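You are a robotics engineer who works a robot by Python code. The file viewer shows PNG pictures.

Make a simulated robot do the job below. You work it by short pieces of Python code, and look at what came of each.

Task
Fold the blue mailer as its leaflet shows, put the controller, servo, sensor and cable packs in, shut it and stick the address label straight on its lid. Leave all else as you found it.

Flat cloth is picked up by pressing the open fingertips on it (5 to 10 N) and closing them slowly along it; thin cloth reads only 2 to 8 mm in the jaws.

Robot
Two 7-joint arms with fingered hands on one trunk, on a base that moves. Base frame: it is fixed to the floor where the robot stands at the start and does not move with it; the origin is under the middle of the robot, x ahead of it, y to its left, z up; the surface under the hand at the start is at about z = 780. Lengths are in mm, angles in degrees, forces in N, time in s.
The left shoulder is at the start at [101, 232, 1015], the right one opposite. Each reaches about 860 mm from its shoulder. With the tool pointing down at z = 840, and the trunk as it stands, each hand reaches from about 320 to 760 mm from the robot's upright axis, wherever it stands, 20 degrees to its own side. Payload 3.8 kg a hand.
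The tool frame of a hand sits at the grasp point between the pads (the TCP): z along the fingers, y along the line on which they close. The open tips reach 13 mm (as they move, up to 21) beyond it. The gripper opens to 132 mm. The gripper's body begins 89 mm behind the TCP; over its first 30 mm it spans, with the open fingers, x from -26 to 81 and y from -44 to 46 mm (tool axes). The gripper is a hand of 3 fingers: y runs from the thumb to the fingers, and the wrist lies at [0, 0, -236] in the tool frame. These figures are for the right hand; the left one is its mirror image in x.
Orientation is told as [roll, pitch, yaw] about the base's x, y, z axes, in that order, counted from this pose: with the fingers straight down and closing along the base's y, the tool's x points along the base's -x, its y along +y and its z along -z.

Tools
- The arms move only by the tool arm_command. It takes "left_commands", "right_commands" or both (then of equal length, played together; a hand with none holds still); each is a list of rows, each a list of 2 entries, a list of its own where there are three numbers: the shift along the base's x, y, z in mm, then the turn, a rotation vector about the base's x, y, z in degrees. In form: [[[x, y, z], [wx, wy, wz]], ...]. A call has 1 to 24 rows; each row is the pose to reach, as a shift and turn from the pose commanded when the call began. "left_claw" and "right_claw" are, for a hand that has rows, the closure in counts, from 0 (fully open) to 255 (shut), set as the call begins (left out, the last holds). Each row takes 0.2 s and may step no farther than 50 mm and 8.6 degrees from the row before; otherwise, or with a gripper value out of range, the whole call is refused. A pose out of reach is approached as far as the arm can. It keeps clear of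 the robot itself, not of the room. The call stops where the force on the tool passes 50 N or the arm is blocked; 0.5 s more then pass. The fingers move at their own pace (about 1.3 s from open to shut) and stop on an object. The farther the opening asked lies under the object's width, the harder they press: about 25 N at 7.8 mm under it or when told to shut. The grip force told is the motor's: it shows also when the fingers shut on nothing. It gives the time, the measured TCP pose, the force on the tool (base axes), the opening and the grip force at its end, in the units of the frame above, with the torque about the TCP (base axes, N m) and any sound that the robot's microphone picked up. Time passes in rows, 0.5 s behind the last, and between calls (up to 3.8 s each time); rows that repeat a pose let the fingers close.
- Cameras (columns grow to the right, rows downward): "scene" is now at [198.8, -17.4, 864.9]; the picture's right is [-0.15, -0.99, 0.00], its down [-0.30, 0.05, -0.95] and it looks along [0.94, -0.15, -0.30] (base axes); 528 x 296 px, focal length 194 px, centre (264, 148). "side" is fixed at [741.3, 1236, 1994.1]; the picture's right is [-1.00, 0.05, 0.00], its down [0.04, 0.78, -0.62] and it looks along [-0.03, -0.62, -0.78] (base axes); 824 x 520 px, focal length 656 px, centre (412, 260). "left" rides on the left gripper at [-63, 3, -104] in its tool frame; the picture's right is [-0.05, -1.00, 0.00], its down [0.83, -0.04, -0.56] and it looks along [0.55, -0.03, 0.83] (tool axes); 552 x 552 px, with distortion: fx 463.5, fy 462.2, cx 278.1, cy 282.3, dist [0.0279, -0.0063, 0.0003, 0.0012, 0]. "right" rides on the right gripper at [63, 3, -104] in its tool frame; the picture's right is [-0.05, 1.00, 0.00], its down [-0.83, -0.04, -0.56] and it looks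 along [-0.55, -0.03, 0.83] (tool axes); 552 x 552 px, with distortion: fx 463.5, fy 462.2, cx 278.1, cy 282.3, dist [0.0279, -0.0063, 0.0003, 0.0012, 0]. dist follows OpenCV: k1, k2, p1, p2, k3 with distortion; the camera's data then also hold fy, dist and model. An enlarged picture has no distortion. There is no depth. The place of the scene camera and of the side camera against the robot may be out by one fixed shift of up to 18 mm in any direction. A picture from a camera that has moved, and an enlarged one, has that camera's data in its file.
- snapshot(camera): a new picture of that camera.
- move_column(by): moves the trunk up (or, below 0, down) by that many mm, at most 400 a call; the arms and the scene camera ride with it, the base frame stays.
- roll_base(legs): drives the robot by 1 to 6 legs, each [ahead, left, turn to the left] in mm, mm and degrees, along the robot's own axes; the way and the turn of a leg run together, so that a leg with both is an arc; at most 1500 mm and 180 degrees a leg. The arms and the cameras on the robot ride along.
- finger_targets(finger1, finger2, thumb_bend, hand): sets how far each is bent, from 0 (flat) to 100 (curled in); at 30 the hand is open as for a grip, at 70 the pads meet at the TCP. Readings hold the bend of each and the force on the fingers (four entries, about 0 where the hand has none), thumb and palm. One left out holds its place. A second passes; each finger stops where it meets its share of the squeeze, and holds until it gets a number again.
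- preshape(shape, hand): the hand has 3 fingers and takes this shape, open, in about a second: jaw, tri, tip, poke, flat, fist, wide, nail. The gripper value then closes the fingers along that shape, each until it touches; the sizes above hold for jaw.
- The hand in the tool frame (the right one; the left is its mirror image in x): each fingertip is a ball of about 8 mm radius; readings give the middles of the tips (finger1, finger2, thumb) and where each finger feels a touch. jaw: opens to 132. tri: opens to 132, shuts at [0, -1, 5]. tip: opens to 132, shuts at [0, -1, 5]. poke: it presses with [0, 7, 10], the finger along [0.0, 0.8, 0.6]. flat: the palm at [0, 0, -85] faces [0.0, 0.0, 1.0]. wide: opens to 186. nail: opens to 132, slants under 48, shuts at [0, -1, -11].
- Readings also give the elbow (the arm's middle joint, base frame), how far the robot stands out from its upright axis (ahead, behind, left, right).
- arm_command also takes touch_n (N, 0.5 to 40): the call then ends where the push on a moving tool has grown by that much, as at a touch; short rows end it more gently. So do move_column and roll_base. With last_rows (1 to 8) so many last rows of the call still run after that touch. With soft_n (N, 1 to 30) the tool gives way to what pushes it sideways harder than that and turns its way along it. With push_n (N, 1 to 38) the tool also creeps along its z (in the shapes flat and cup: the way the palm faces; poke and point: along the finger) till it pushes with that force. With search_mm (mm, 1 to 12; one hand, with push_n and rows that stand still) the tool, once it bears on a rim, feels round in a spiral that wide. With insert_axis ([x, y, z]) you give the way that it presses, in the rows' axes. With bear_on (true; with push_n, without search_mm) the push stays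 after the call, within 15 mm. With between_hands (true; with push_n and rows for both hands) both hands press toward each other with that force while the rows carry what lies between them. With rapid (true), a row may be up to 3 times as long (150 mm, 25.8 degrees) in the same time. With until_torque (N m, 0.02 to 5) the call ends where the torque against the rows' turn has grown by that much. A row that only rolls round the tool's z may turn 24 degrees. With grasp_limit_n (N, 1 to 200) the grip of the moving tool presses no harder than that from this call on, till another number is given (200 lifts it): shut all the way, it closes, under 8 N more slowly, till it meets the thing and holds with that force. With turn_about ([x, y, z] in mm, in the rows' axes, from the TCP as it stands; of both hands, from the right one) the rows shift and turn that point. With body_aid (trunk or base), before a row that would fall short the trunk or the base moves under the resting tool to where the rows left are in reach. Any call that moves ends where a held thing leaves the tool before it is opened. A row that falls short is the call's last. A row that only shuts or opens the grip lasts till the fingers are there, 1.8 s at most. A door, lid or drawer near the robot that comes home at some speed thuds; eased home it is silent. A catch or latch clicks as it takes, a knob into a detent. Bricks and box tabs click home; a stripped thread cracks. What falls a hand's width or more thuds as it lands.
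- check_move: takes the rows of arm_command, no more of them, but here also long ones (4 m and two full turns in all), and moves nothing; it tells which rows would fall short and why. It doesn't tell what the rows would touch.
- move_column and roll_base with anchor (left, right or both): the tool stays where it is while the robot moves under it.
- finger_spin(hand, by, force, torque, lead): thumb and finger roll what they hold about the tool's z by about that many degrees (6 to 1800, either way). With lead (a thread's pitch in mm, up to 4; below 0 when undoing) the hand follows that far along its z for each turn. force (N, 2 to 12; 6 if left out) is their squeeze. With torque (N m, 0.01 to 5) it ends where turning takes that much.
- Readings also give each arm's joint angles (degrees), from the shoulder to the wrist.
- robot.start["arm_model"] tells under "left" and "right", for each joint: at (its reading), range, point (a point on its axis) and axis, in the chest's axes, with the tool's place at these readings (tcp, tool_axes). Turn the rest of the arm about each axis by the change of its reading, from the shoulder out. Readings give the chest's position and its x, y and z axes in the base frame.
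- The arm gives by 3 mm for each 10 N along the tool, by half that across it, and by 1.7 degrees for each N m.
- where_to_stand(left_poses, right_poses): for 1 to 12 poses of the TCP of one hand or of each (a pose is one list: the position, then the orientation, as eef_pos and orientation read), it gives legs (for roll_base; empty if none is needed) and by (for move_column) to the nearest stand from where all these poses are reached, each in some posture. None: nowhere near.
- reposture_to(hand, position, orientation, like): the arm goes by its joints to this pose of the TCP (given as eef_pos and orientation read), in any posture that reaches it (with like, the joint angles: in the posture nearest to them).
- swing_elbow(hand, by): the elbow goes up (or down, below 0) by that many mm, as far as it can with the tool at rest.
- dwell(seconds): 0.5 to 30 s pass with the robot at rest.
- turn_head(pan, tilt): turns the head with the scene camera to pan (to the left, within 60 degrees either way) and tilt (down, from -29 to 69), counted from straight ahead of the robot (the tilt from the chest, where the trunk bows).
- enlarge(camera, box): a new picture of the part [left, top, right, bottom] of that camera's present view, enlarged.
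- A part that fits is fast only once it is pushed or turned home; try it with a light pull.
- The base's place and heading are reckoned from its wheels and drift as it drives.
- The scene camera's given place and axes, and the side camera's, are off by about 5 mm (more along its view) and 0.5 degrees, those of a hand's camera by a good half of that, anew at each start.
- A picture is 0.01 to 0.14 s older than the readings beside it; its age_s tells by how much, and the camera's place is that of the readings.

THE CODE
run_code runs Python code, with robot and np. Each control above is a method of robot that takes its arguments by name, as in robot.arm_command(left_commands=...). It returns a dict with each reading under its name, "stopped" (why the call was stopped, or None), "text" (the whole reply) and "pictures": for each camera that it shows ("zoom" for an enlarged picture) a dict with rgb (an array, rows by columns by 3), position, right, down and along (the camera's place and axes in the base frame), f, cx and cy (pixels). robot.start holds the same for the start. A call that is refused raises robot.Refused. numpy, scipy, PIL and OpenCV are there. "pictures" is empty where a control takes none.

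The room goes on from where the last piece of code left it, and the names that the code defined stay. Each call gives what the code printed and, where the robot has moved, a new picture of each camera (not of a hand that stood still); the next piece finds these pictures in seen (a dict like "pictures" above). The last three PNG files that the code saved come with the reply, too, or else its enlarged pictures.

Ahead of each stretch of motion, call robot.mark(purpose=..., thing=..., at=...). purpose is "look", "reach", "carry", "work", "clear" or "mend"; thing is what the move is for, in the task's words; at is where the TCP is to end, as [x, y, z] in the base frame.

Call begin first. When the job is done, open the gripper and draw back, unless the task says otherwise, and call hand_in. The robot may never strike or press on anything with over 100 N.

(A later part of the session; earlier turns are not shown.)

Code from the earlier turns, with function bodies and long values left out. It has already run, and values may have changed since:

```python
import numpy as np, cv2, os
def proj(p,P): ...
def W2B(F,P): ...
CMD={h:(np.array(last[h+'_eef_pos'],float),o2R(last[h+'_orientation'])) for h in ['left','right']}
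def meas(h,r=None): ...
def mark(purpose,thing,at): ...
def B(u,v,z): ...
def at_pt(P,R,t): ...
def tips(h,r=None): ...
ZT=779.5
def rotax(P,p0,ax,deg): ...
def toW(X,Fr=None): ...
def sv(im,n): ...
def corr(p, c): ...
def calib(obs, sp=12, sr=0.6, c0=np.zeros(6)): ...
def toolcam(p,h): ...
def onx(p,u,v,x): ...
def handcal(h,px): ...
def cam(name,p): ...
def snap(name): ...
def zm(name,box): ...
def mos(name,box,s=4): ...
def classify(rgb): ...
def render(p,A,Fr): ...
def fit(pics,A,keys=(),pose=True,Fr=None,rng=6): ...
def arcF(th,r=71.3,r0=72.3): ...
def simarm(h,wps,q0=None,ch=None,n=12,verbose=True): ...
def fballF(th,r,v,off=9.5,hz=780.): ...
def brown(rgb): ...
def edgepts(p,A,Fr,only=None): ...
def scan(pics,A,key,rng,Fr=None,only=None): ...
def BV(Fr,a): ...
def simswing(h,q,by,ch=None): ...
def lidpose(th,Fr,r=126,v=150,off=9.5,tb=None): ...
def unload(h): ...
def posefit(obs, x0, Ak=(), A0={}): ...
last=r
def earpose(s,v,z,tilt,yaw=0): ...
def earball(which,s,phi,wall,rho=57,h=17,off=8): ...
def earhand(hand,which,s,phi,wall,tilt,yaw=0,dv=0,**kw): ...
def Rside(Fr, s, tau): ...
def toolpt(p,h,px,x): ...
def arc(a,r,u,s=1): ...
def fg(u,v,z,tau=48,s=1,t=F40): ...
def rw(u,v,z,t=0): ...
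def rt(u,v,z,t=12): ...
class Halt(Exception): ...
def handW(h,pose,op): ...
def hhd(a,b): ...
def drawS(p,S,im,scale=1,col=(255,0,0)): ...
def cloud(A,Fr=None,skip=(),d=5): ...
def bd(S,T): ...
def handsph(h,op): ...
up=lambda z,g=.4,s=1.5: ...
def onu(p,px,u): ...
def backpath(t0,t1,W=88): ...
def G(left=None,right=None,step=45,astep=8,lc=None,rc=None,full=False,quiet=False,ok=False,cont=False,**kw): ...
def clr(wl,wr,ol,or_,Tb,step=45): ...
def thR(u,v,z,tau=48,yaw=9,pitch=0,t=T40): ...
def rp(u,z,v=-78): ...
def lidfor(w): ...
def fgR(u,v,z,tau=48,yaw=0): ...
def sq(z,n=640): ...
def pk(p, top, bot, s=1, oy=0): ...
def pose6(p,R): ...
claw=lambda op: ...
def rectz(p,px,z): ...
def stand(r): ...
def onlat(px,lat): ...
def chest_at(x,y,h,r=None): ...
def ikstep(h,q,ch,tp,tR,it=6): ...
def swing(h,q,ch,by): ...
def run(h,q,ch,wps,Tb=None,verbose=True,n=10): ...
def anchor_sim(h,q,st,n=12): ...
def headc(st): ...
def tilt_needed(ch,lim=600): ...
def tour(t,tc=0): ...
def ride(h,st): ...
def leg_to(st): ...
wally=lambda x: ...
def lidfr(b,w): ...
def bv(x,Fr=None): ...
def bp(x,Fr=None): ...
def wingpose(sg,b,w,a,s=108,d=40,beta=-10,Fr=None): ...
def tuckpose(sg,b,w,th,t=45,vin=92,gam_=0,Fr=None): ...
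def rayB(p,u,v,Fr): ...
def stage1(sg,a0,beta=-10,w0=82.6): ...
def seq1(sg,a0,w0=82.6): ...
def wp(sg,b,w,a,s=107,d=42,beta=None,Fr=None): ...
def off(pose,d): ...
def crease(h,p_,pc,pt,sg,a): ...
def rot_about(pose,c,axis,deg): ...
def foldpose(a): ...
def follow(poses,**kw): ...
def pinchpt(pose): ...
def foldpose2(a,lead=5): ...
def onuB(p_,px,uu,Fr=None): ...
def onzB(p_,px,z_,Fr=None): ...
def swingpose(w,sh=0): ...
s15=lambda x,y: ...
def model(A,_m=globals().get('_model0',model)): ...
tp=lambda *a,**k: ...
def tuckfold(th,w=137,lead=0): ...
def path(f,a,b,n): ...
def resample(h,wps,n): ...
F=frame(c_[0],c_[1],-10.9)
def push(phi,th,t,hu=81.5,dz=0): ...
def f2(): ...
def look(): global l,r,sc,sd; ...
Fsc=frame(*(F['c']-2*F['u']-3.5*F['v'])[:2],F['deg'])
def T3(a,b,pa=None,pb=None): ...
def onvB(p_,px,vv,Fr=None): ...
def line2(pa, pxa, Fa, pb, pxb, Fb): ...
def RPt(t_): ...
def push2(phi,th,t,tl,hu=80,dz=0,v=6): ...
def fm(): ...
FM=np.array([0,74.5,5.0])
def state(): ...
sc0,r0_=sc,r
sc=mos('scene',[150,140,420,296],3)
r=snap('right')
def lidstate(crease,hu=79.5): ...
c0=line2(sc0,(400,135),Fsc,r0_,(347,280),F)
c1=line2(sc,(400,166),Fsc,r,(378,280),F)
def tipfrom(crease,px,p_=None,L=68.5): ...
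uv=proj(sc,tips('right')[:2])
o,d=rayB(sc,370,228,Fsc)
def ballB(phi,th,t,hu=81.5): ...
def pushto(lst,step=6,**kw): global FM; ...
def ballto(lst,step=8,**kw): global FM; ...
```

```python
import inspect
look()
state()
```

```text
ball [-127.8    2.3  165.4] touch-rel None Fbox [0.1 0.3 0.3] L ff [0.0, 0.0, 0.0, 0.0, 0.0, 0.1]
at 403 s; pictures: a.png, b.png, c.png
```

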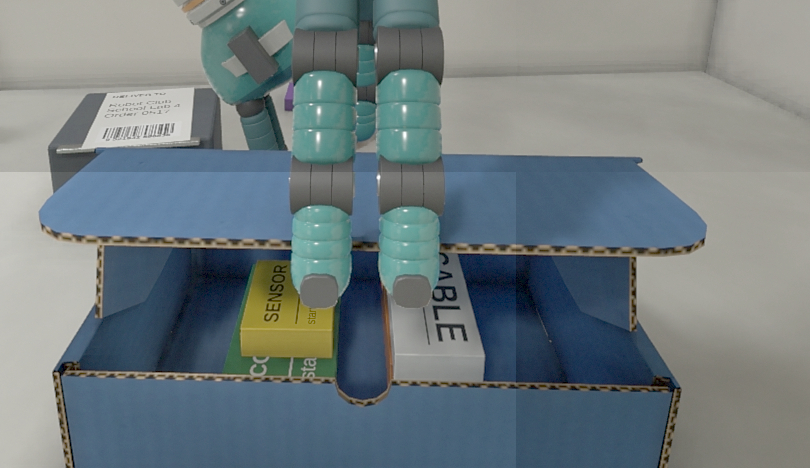

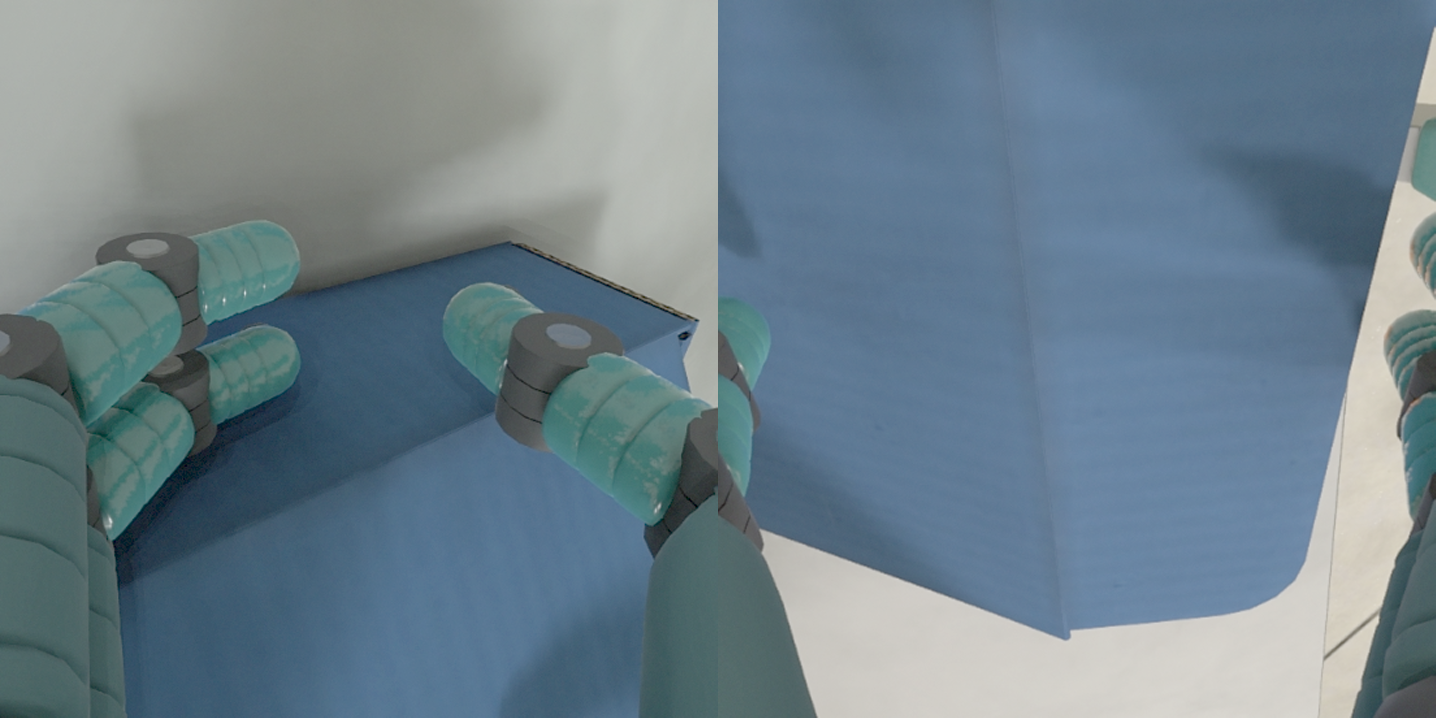

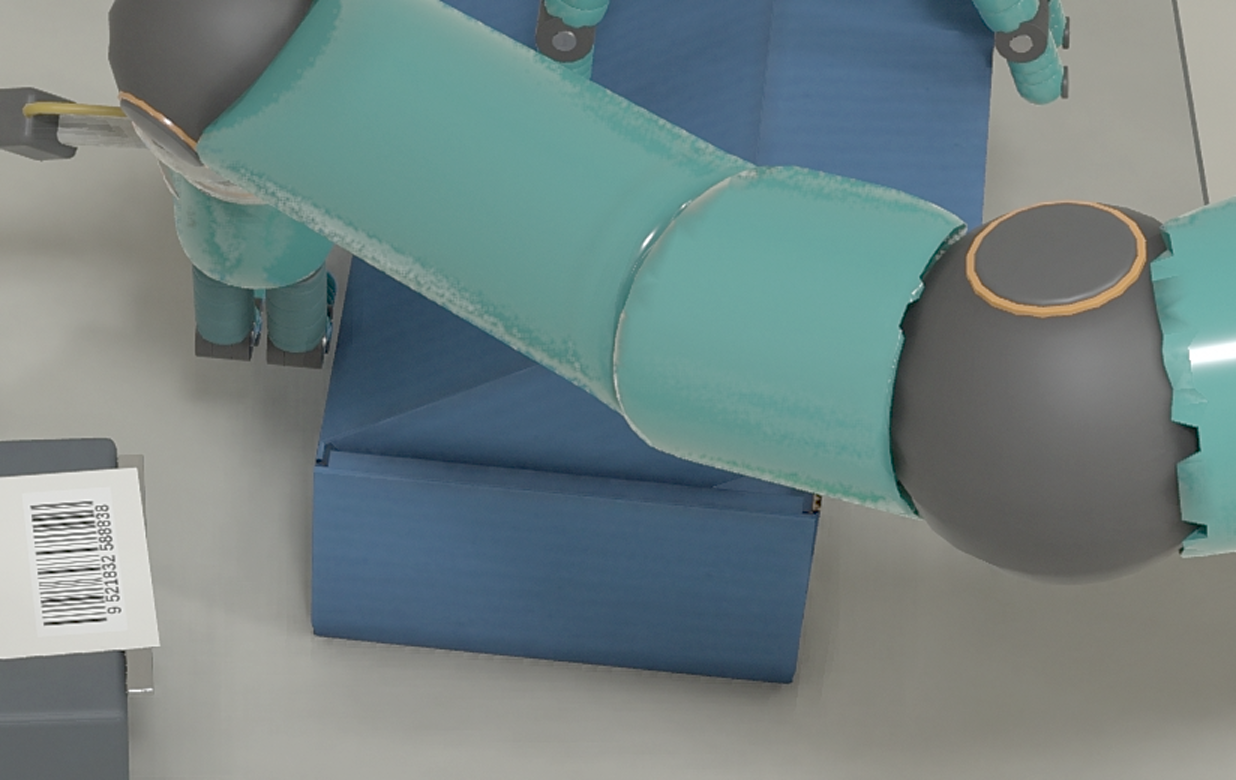

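```python
cr_=line2(sc,(400,155),Fsc,r,(245,280),F); tp_=line2(sc,(370,247),Fsc,r,(487,280),F)
print(cr_,tp_, np.linalg.norm((cr_-tp_)[[0,2]]))
tipfrom(cr_,(370,247))
for c in tips('right'):
    print(W2B(F,c)-[0,0,ZT], proj(sc,c))
print(last['right_opening'] if 'right_opening' in last else last.keys())
for th in (28,40,50,60,70,80,90,100):
    print(th,[ballB(p,th,40,80)[1].round(0) for p in (33,38,42)])
```

```text
[-44.4 -13.2 156.6] [-113.3   -0.2  161.8] 69.09594778277523
tip [-112.7  161.5] elev 4.1 r 210.0
[-127.60548695   -9.57983909  166.12300857] [[392.77346752 261.95936574]]
[-127.92034779   14.22325945  164.70407853] [[303.96285317 264.73328158]]
[ 18.97895367   2.10613246 142.188518  ] [[355.55396091 121.47967186]]
131.3
28 [array([-112.,  164.]), array([-104.,  180.]), array([-96., 193.])]
40 [array([-112.,  149.]), array([-105.,  166.]), array([-98., 178.])]
50 [array([-110.,  138.]), array([-104.,  154.]), array([-98., 166.])]
60 [array([-105.,  127.]), array([-100.,  142.]), array([-95., 155.])]
70 [array([-99., 116.]), array([-95., 132.]), array([-90., 144.])]
80 [array([-91., 108.]), array([-88., 122.]), array([-84., 134.])]
90 [array([-81., 100.]), array([-79., 114.]), array([-76., 125.])]
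100 [array([-71.,  95.]), array([-69., 108.]), array([-66., 118.])]
at 403 s; pictures: none, as the robot has not moved
```

```python
def edgeball(phi,th,hu,dz=-0.5):
    t_=ballB(phi,th,40,hu)[1]; return t_+np.array([-8.8,dz])
def thumbclr(b,lean,phi,hu):
    a=np.radians(lean); th_=b+149*np.array([np.cos(a),np.sin(a)])+np.array([0,1.0]); p=np.radians(phi)
    return th_.round(0), ((th_-[hu,77])@np.array([np.sin(p),np.cos(p)])-9.5).round(1)
pl=[(33,29,79.5,-10),(33.5,38,80,-9),(34.5,48,81,-6.5),(35.5,58,82,-4),(36,70,82,-1)]
W=[]
for phi,th,hu,ln in pl:
    b=edgeball(phi,th,hu); print(phi,th,b.round(1),thumbclr(b,ln,phi,hu)); W.append((b[0],b[1],ln))
W[0]=(-122,161.3,-10)
mark('work','tuck flap of the mailer',B(W[-1][0]+74,0,ZT+W[-1][1]))
ballto(W[:3],step=6)
look()
```

```text
33 29 [-121.8  161.9] (array([ 25., 137.]), np.float64(11.1))
33.5 38 [-120.5  152.8] (array([ 27., 131.]), np.float64(5.7))
34.5 48 [-116.4  144.3] (array([ 32., 128.]), np.float64(5.0))
35.5 58 [-110.6  136.2] (array([ 38., 127.]), np.float64(5.6))
36 70 [-103.3  125.2] (array([ 46., 124.]), np.float64(6.8))
right joints allow a turn about the tool's z of: [270.0, -60.0] | stops so far: 1, the hardest at 53 N
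R p [520.8, 4.1, 921.3] o [6.7, -0.1, 79.1] F [-2.6, 0.8, 0.6] M [-0.04, 0.06, 0.01] open 131.2 ff [1.5, 1.4, 0.1, 0.0, 0.0, 0.0] d [-0.7 -0.4  0.3]
ball [-120.2   -1.5  146.1] touch-rel [[0.7, -9.1, -10.8], [-0.5, -7.6, -10.0], None] Fbox [-2.7  0.3  0.6] L ff [0.0, 1.3, 0.1, 0.0, 0.0, 0.1]
aim (np.float64(-116.37801546329916), np.float64(144.33711564074574), -6.5)
at 404 s; pictures: scene, right, side, a.png, b.png, c.png
```

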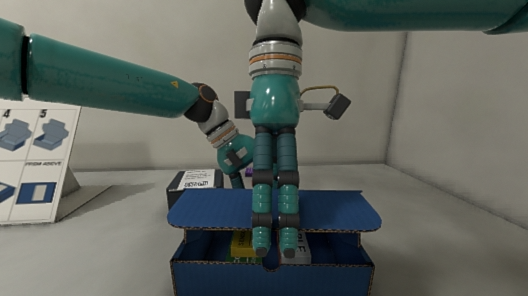

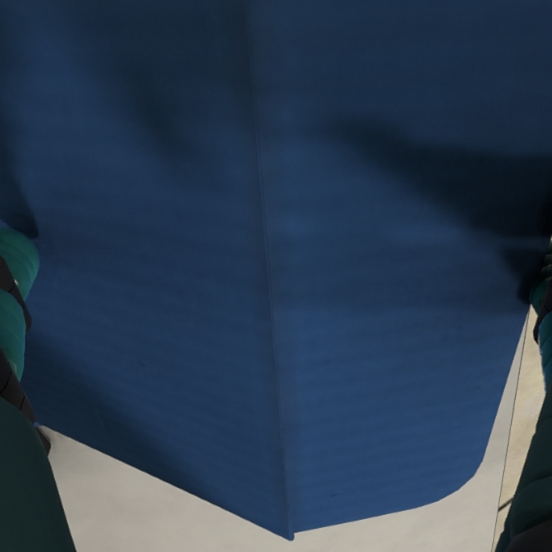

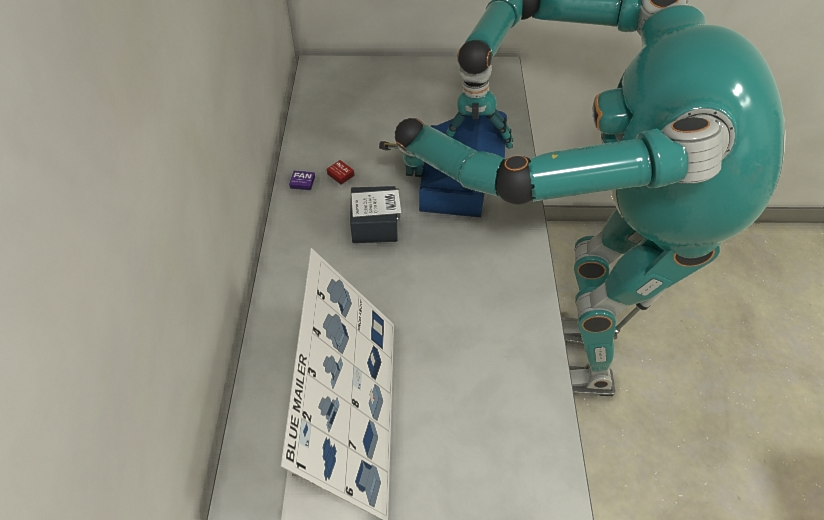

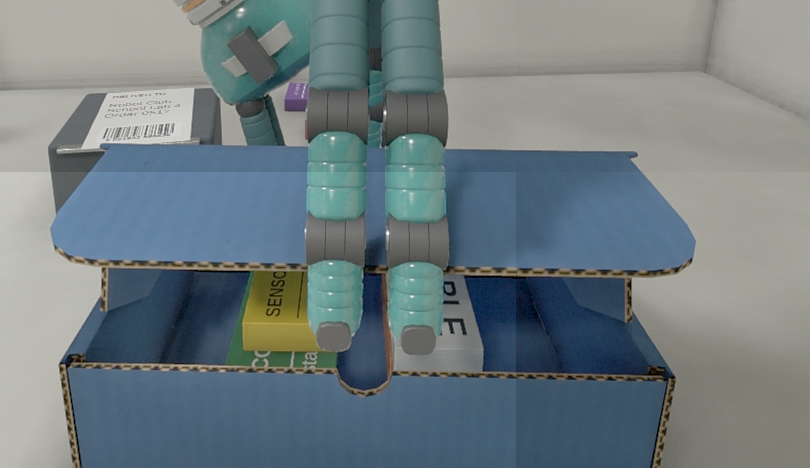

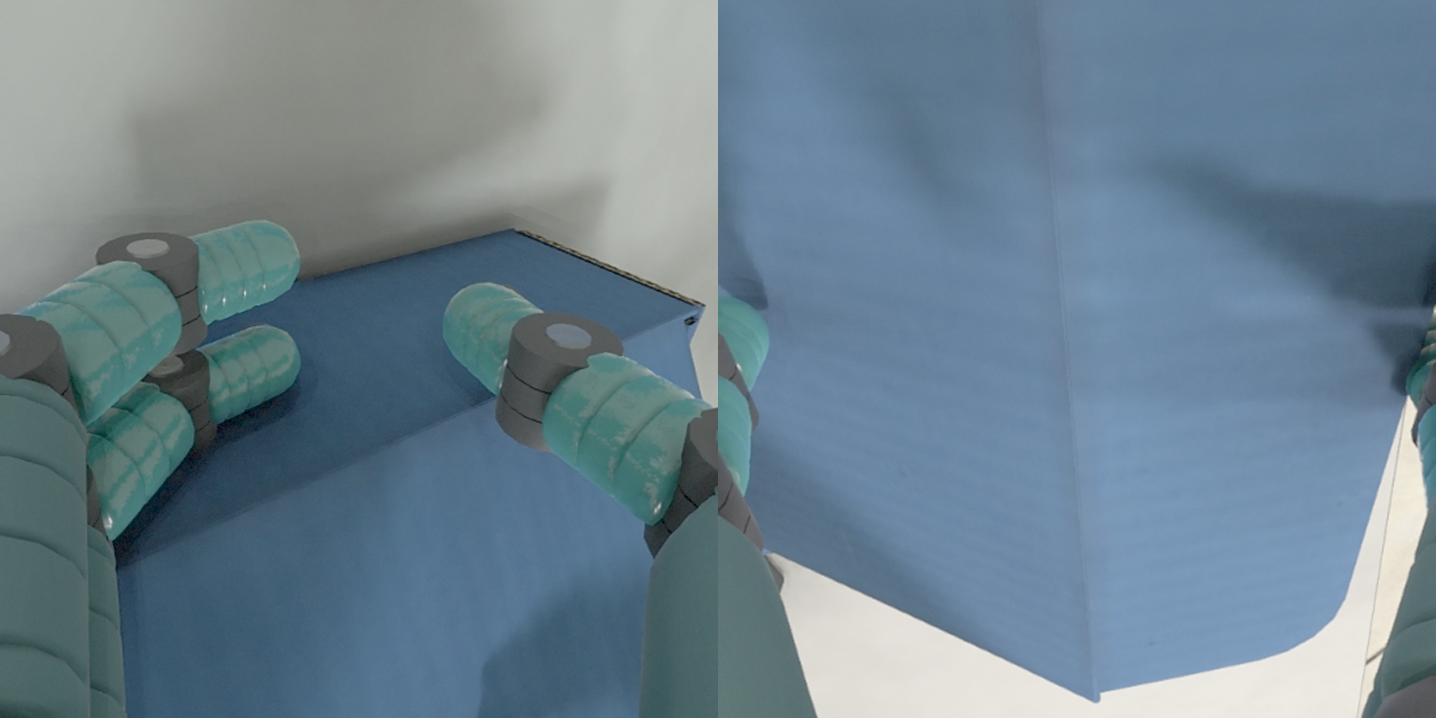

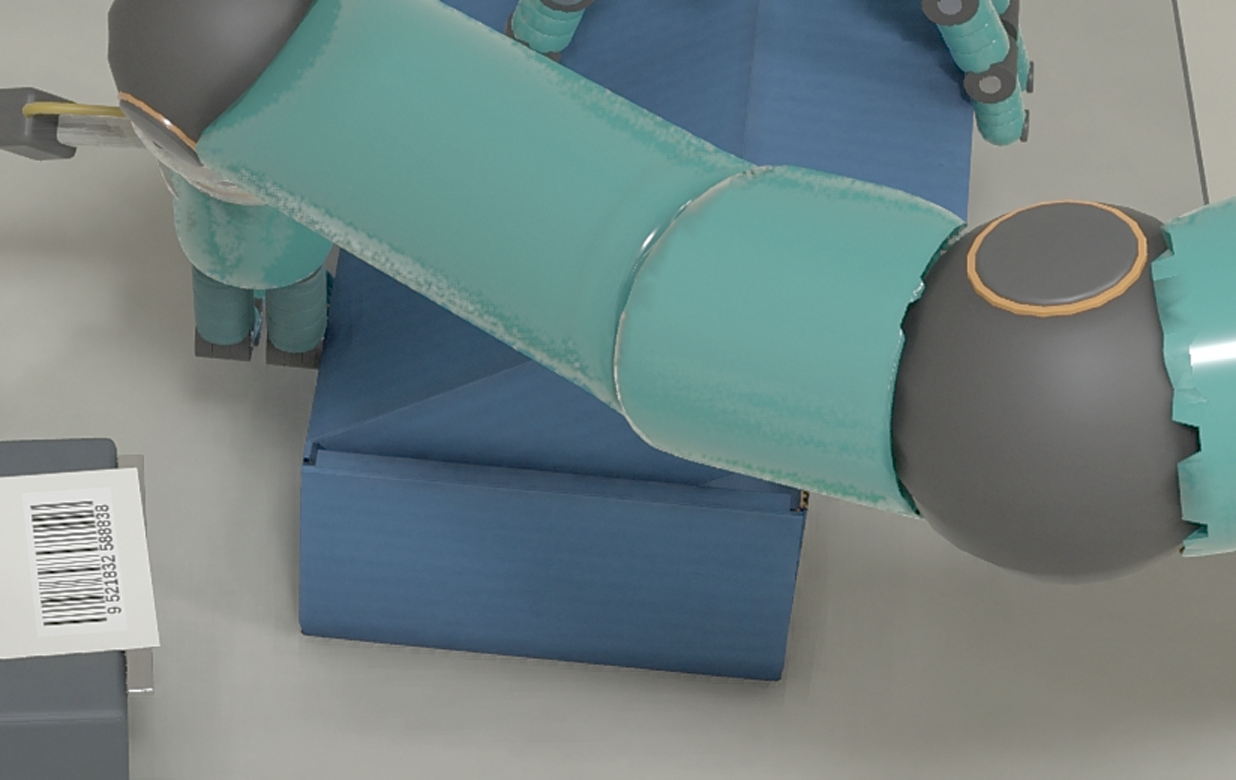

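```python
cr_=line2(sc,(400,149),Fsc,r,(265,280),F); tp_=line2(sc,(480,273),Fsc,r,(528,305),F)
print(cr_,tp_, np.linalg.norm((cr_-tp_)[[0,2]]))
tipfrom(cr_,(480,273))
for t in last['right_touch']:
    if t is not None: print(t, W2B(F,meas('right')[0]+meas('right')[1]@np.array(t))-[0,0,ZT])
```

```text
[-38.2 -13.5 156.2] [-110.1  -33.1  151.8] 72.03450562057047
tip [-106.3  149. ] elev -6.1 r 199.3
[12.3, 67.2, -5.2] [-110.75113741  -13.88799373  154.78327356]
[-12.2, 67.3, -6.4] [-110.71044959   10.60986851  156.02950413]
at 404 s; pictures: none, as the robot has not moved
```

```python
FM=np.array(last['right_fingertips'])[:2].mean(0)
def edgeball(phi,th,hu,dz=-9.0):
    t_=ballB(phi,th,40,hu)[1]; return t_+np.array([-9.3,dz])
pl=[(34,48,84,-3.5),(35,58,84,-0.5),(36,70,84,2),(36.5,80,84,3.5),(37,90,84,4),(37,102,84,4)]
W=[]
for phi,th,hu,ln in pl:
    b=edgeball(phi,th,hu); print(phi,th,b.round(1),thumbclr(b,ln,phi,hu)); W.append((b[0],b[1],ln))
print(thumbclr(fm()[[0,2]],-6.7,33,84))
```

```text
34 48 [-114.5  134.2] (array([ 34., 126.]), np.float64(3.4))
35 58 [-109.6  126.1] (array([ 39., 126.]), np.float64(4.9))
36 70 [-101.8  116.7] (array([ 47., 123.]), np.float64(5.9))
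36.5 80 [-94.  108.9] (array([ 55., 119.]), np.float64(6.9))
37 90 [-84.7 102.4] (array([ 64., 114.]), np.float64(7.8))
37 102 [-72.4  95. ] (array([ 76., 106.]), np.float64(9.3))
(array([ 28., 130.]), np.float64(4.1))
at 404 s; pictures: none, as the robot has not moved
```

```python
LH=handW('left',meas('left'),30)
for w in W:
    print(hhd(LH,handW('right',at_pt(B(w[0],0,ZT+w[1]),RPt(w[2]),FM),132)).round(1),end=' ')
W[0]=(W[0][0],W[0][1]+1.5,-3.0)
ballto(W[:3],step=6)
look()
```

```text
37.9 36.4 30.7 23.5 15.1 5.1 right joints allow a turn about the tool's z of: [280.0, -70.0] | stops so far: 1, the hardest at 53 N
R p [537.7, 1.3, 903.1] o [-1.7, 0.0, 79.2] F [-4.4, 0.3, 1.8] M [-0.01, 0.04, 0.08] open 131.6 ff [2.1, 2.1, 0.0, 0.1, 0.1, 0.1] d [-1.9 -1.3  0. ]
ball [-101.7   -1.3  115.9] touch-rel [[-0.5, -9.7, -11.8], [-0.1, -8.0, -11.4], None] Fbox [-4.4 -0.5  1.8] L ff [0.0, 3.5, 0.1, 0.0, 0.0, 0.1]
aim (np.float64(-101.82358888751257), np.float64(116.68750345153985), 2)
at 406 s; pictures: scene, right, side, a.png, b.png, c.png
```

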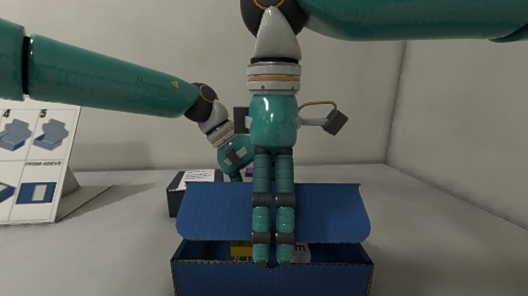

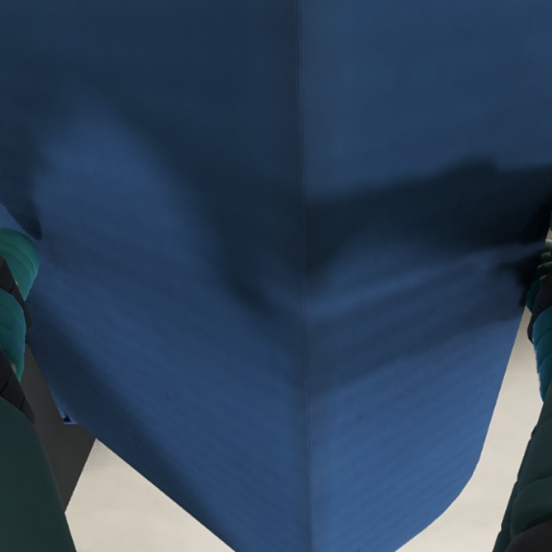

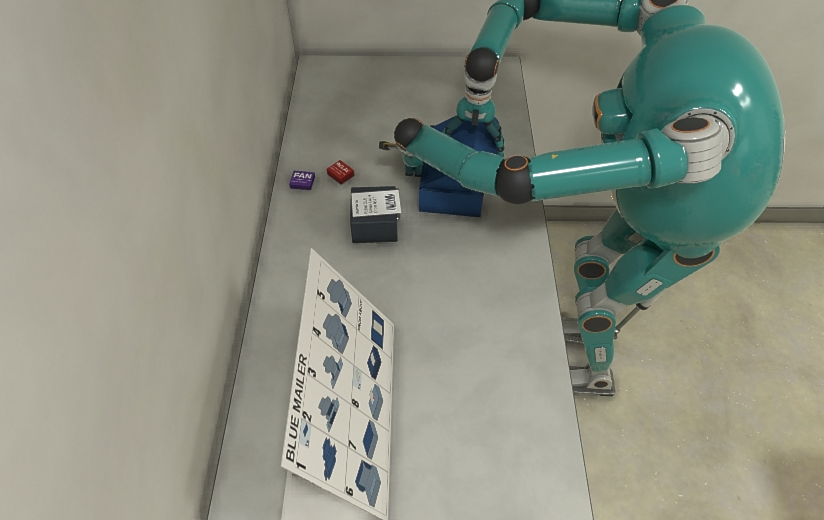

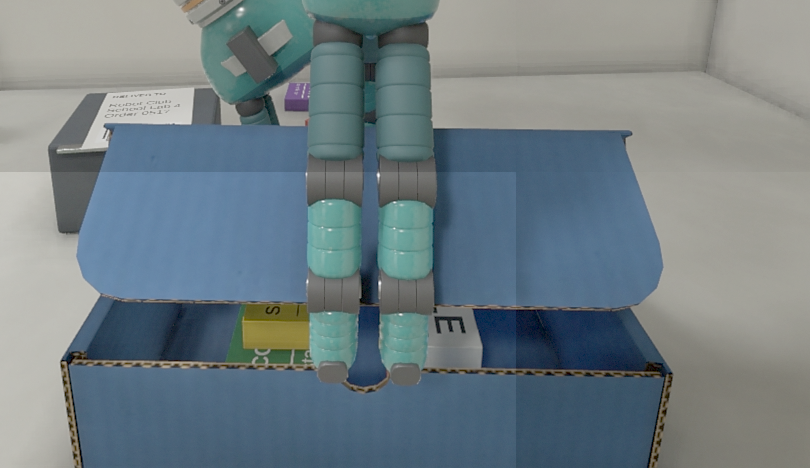

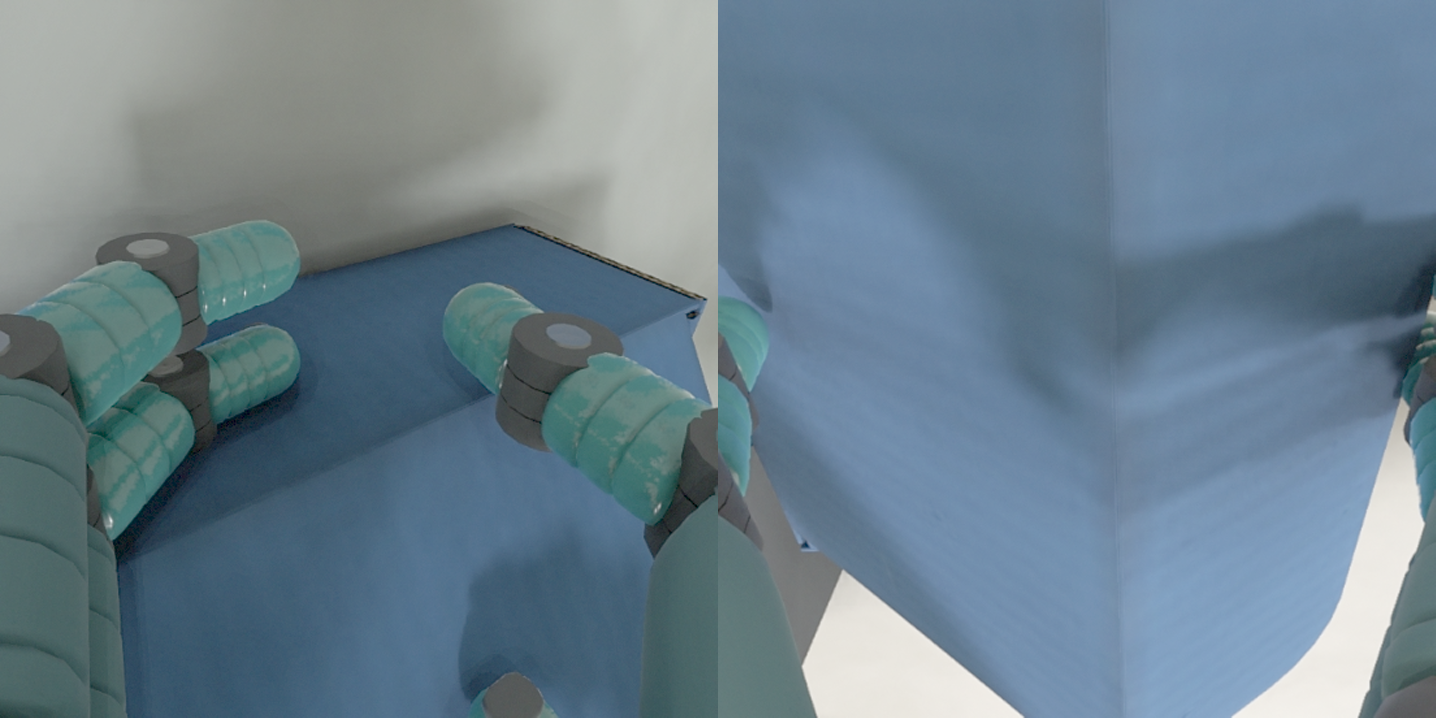

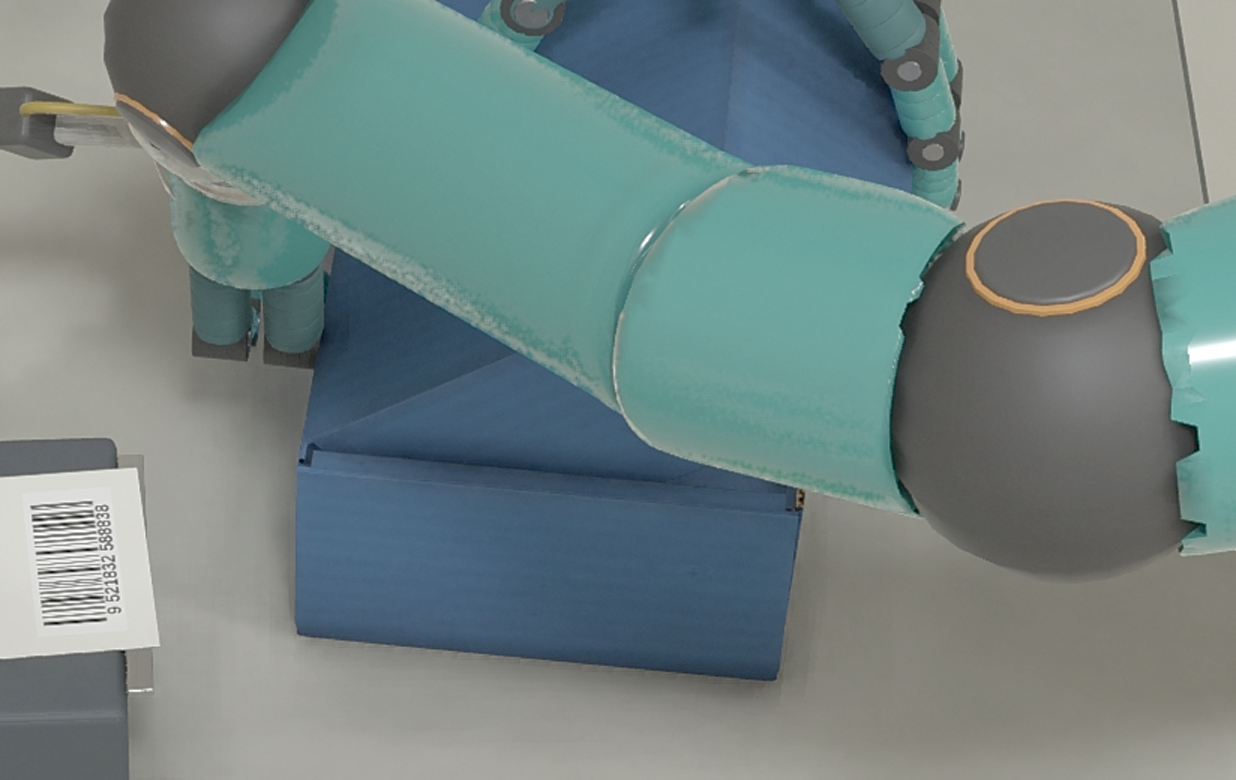

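```python
pl=[(36.5,80,85,3.5),(37.5,90,85,4.5),(38,101,85,5)]
W=[]
for phi,th,hu,ln in pl:
    b=edgeball(phi,th,hu,-10.5); print(phi,th,b.round(1),thumbclr(b,ln,phi,hu)); W.append((b[0],b[1],ln))
LH=handW('left',meas('left'),30)
print([hhd(LH,handW('right',at_pt(B(w[0],0,ZT+w[1]),RPt(w[2]),FM),132)).round(1) for w in W])
ballto(W,step=6)
look()
```

```text
36.5 80 [-93.  107.4] (array([ 56., 117.]), np.float64(5.6))
37.5 90 [-83.4 102.3] (array([ 65., 115.]), np.float64(8.5))
38 101 [-72.   96.6] (array([ 76., 111.]), np.float64(11.7))
[np.float64(23.1), np.float64(14.5), np.float64(4.8)]
right joints allow a turn about the tool's z of: [280.0, -70.0] | stops so far: 1, the hardest at 53 N
R p [567.5, -4.0, 889.2] o [-4.9, 0.2, 79.4] F [-2.6, 0.4, 0.8] M [-0.01, 0.04, 0.06] open 131.5 ff [1.6, 1.4, 0.0, 0.0, 0.0, 0.0] d [-0.9 -2.2  1.2]
ball [-70.9  -1.2  97.9] touch-rel [[-0.6, -9.7, -10.8], [-0.4, -10.0, -10.9], None] Fbox [-2.6 -0.1  0.8] L ff [0.0, 3.3, 0.0, 0.0, 0.0, 0.0]
aim (np.float64(-72.0239407659538), np.float64(96.58395144129423), 5)
at 408 s; pictures: scene, right, side, a.png, b.png, c.png
```

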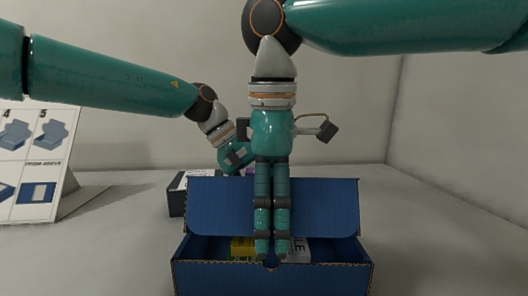

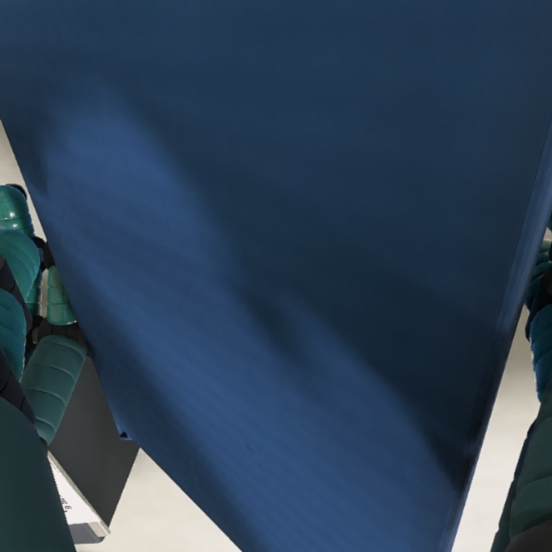

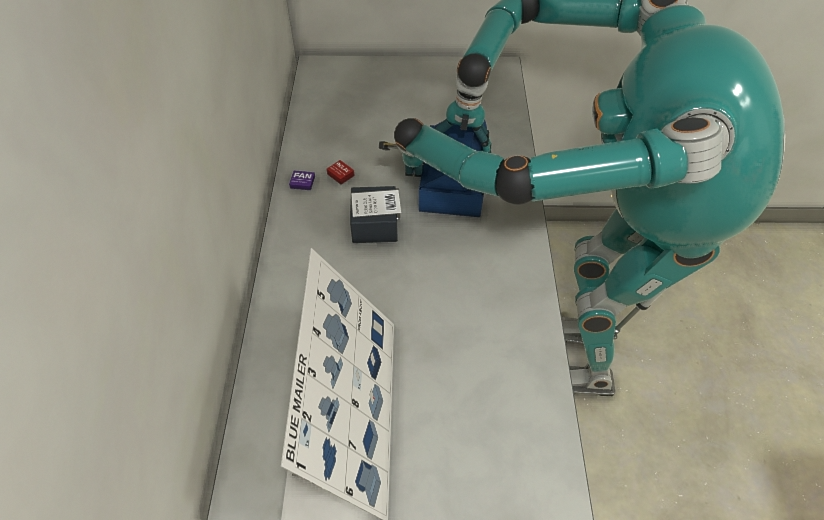

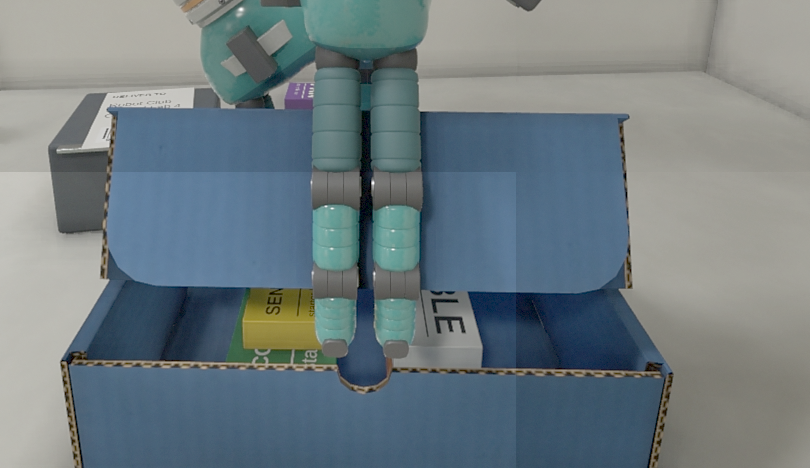

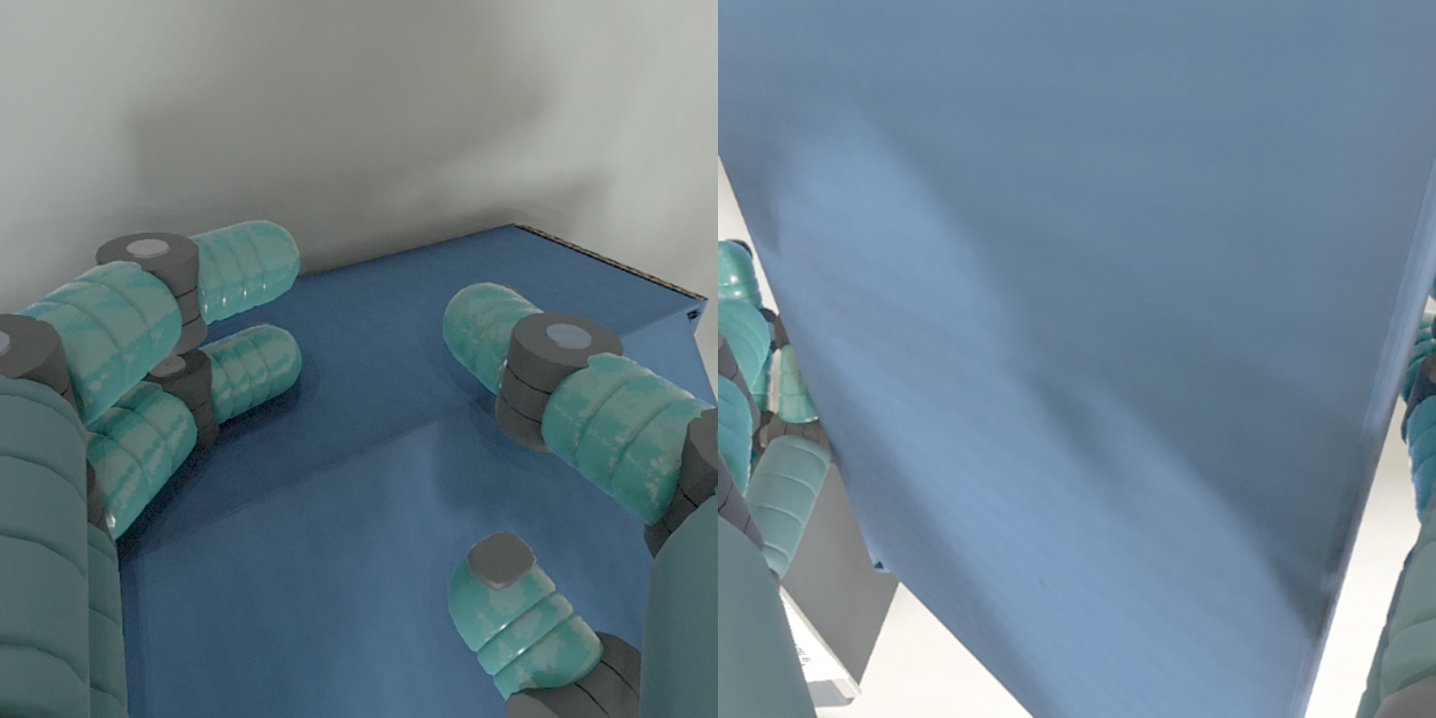

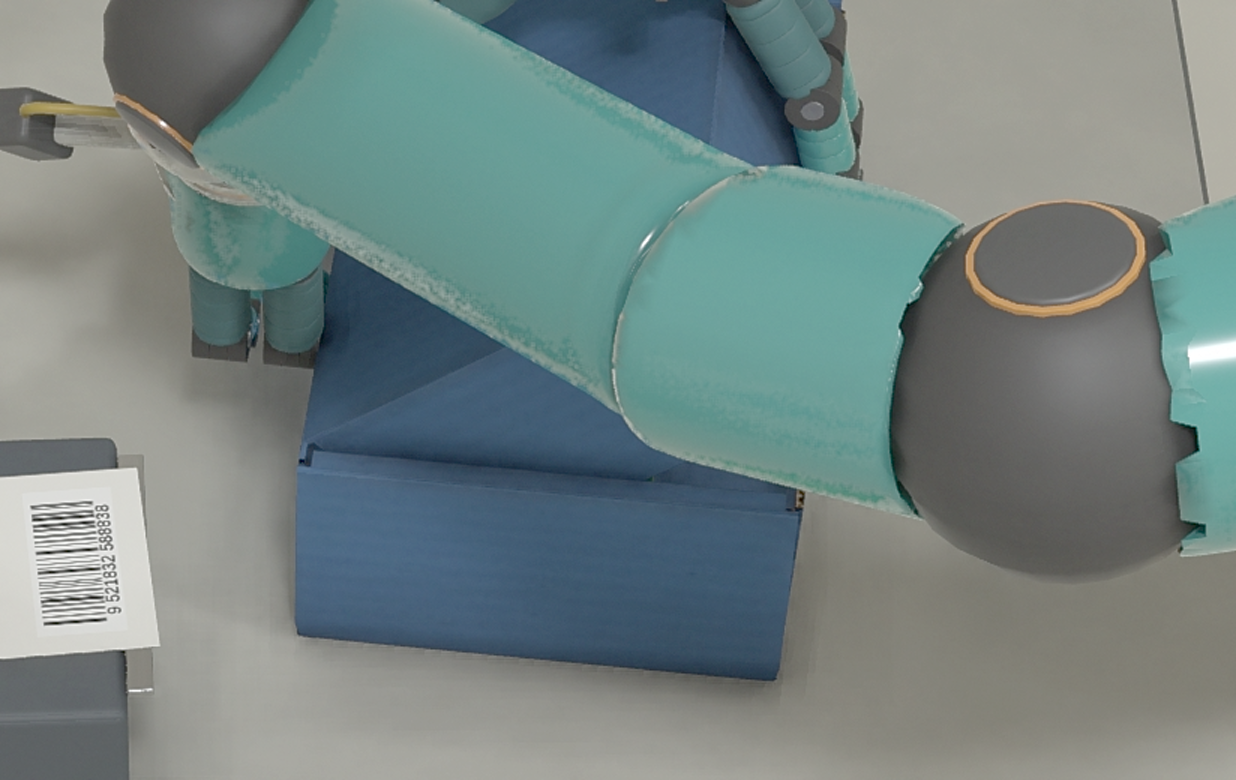

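```python
cr_=line2(sc,(400,112),Fsc,r,(497,350),F); print('crease',cr_)
tipfrom(cr_,(480,291))
for t in last['right_touch']:
    if t is not None: print(t, (W2B(F,meas('right')[0]+meas('right')[1]@np.array(t))-[0,0,ZT]).round(1))
for px in [(200,368),(300,369),(450,373),(600,376)]:
    print('front rim',onzB(sc,*px,77.5,Fsc) if False else (lambda o,d:(o+d*(ZT+77.5-o[2])/d[2]-[0,0,ZT]).round(1))(*rayB(sc,*px,Fsc)))
z1=zm('scene',[200,225,340,285]); sv(up(z1,.5,1.6),'a.png')
```

```text
crease [-28.5 -13.6 168.7]
tip [-71.3 114.8] elev -51.5 r 155.5
[11.6, 64.6, -5.4] [-62.  -12.6 109.6]
[-12.5, 64.5, -5.3] [-62.   11.5 109.4]
front rim [-73.8  65.2  77.5]
front rim [-72.6  25.6  77.5]
front rim [-72.  -33.4  77.5]
front rim [-70.9 -91.9  77.5]
at 408 s; pictures: a.png
```

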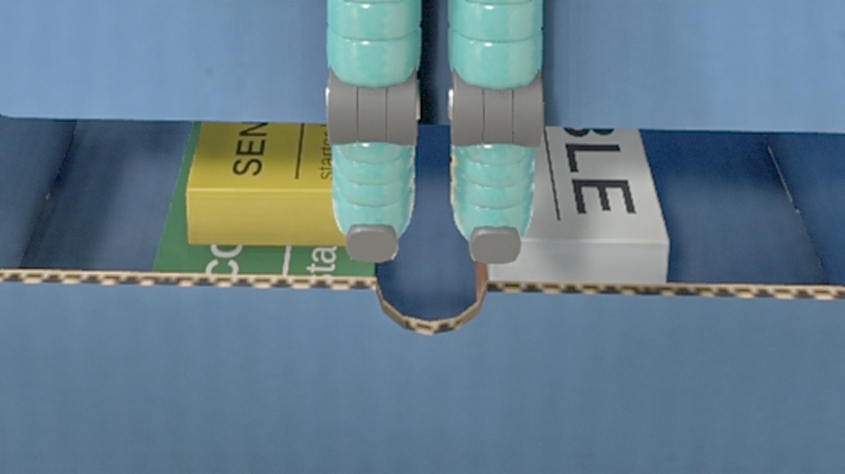

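```python
mark('work','tuck flap of the mailer',B(-28,0,ZT+170))
ballto([(-82,105,4.5),(-92,114,4),(-101,127,3),(-107,145,1.5),(-109,164,0)],step=11)
p_,R_=CMD['right']
G(right=[(p_+F['u']*2,R_),(p_+F['u']*4,R_),(p_+F['u']*6,R_)],rc=claw(73),quiet=True)
state(); print(np.array(last['right_fingertips']),[(W2B(F,c)-[0,0,ZT]).round(1) for c in tips('right')])
look()
```

```text
right joints allow a turn about the tool's z of: [270.0, -70.0] | stops so far: 1, the hardest at 53 N
R p [532.3, 5.6, 948.1] o [0.2, 0.1, 79.2] F [-0.5, -0.2, -0.2] M [0.01, -0.01, 0.0] open 131.5 ff [0.0, 0.1, 0.0, 0.0, 0.0, 0.1] d [ 0.4 -0.4  0.3]
ball [-107.4    1.7  162.7] touch-rel None Fbox [-0.5 -0.3 -0.2] L ff [0.0, 0.8, 0.0, 0.1, 0.0, 0.0]
aim (-109, 164, 0)
right joints allow a turn about the tool's z of: [270.0, -70.0] | stops so far: 1, the hardest at 53 N
R p [538.4, 3.8, 949.7] o [0.2, 0.1, 79.2] F [-0.7, 0.5, -0.6] M [0.02, 0.03, 0.0] open 82.7 ff [0.1, 0.1, 0.0, 0.1, 0.0, 0.0] d [ 0.6 -1.1  1.9]
ball [-72.8   1.2 165.1] touch-rel None Fbox [-0.8  0.4 -0.6] L ff [0.1, 0.9, 0.0, 0.0, 0.0, 0.1]
[[ 12.2  45.5   5.1]
 [-11.9  45.6   5.4]
 [  0.  -51.4   5.3]] [array([-72.8, -10.8, 165.3]), array([-72.9,  13.3, 164.9]), array([ 24.1,   1.5, 164.7])]
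at 412 s; pictures: scene, right, side, a.png, b.png, c.png
```

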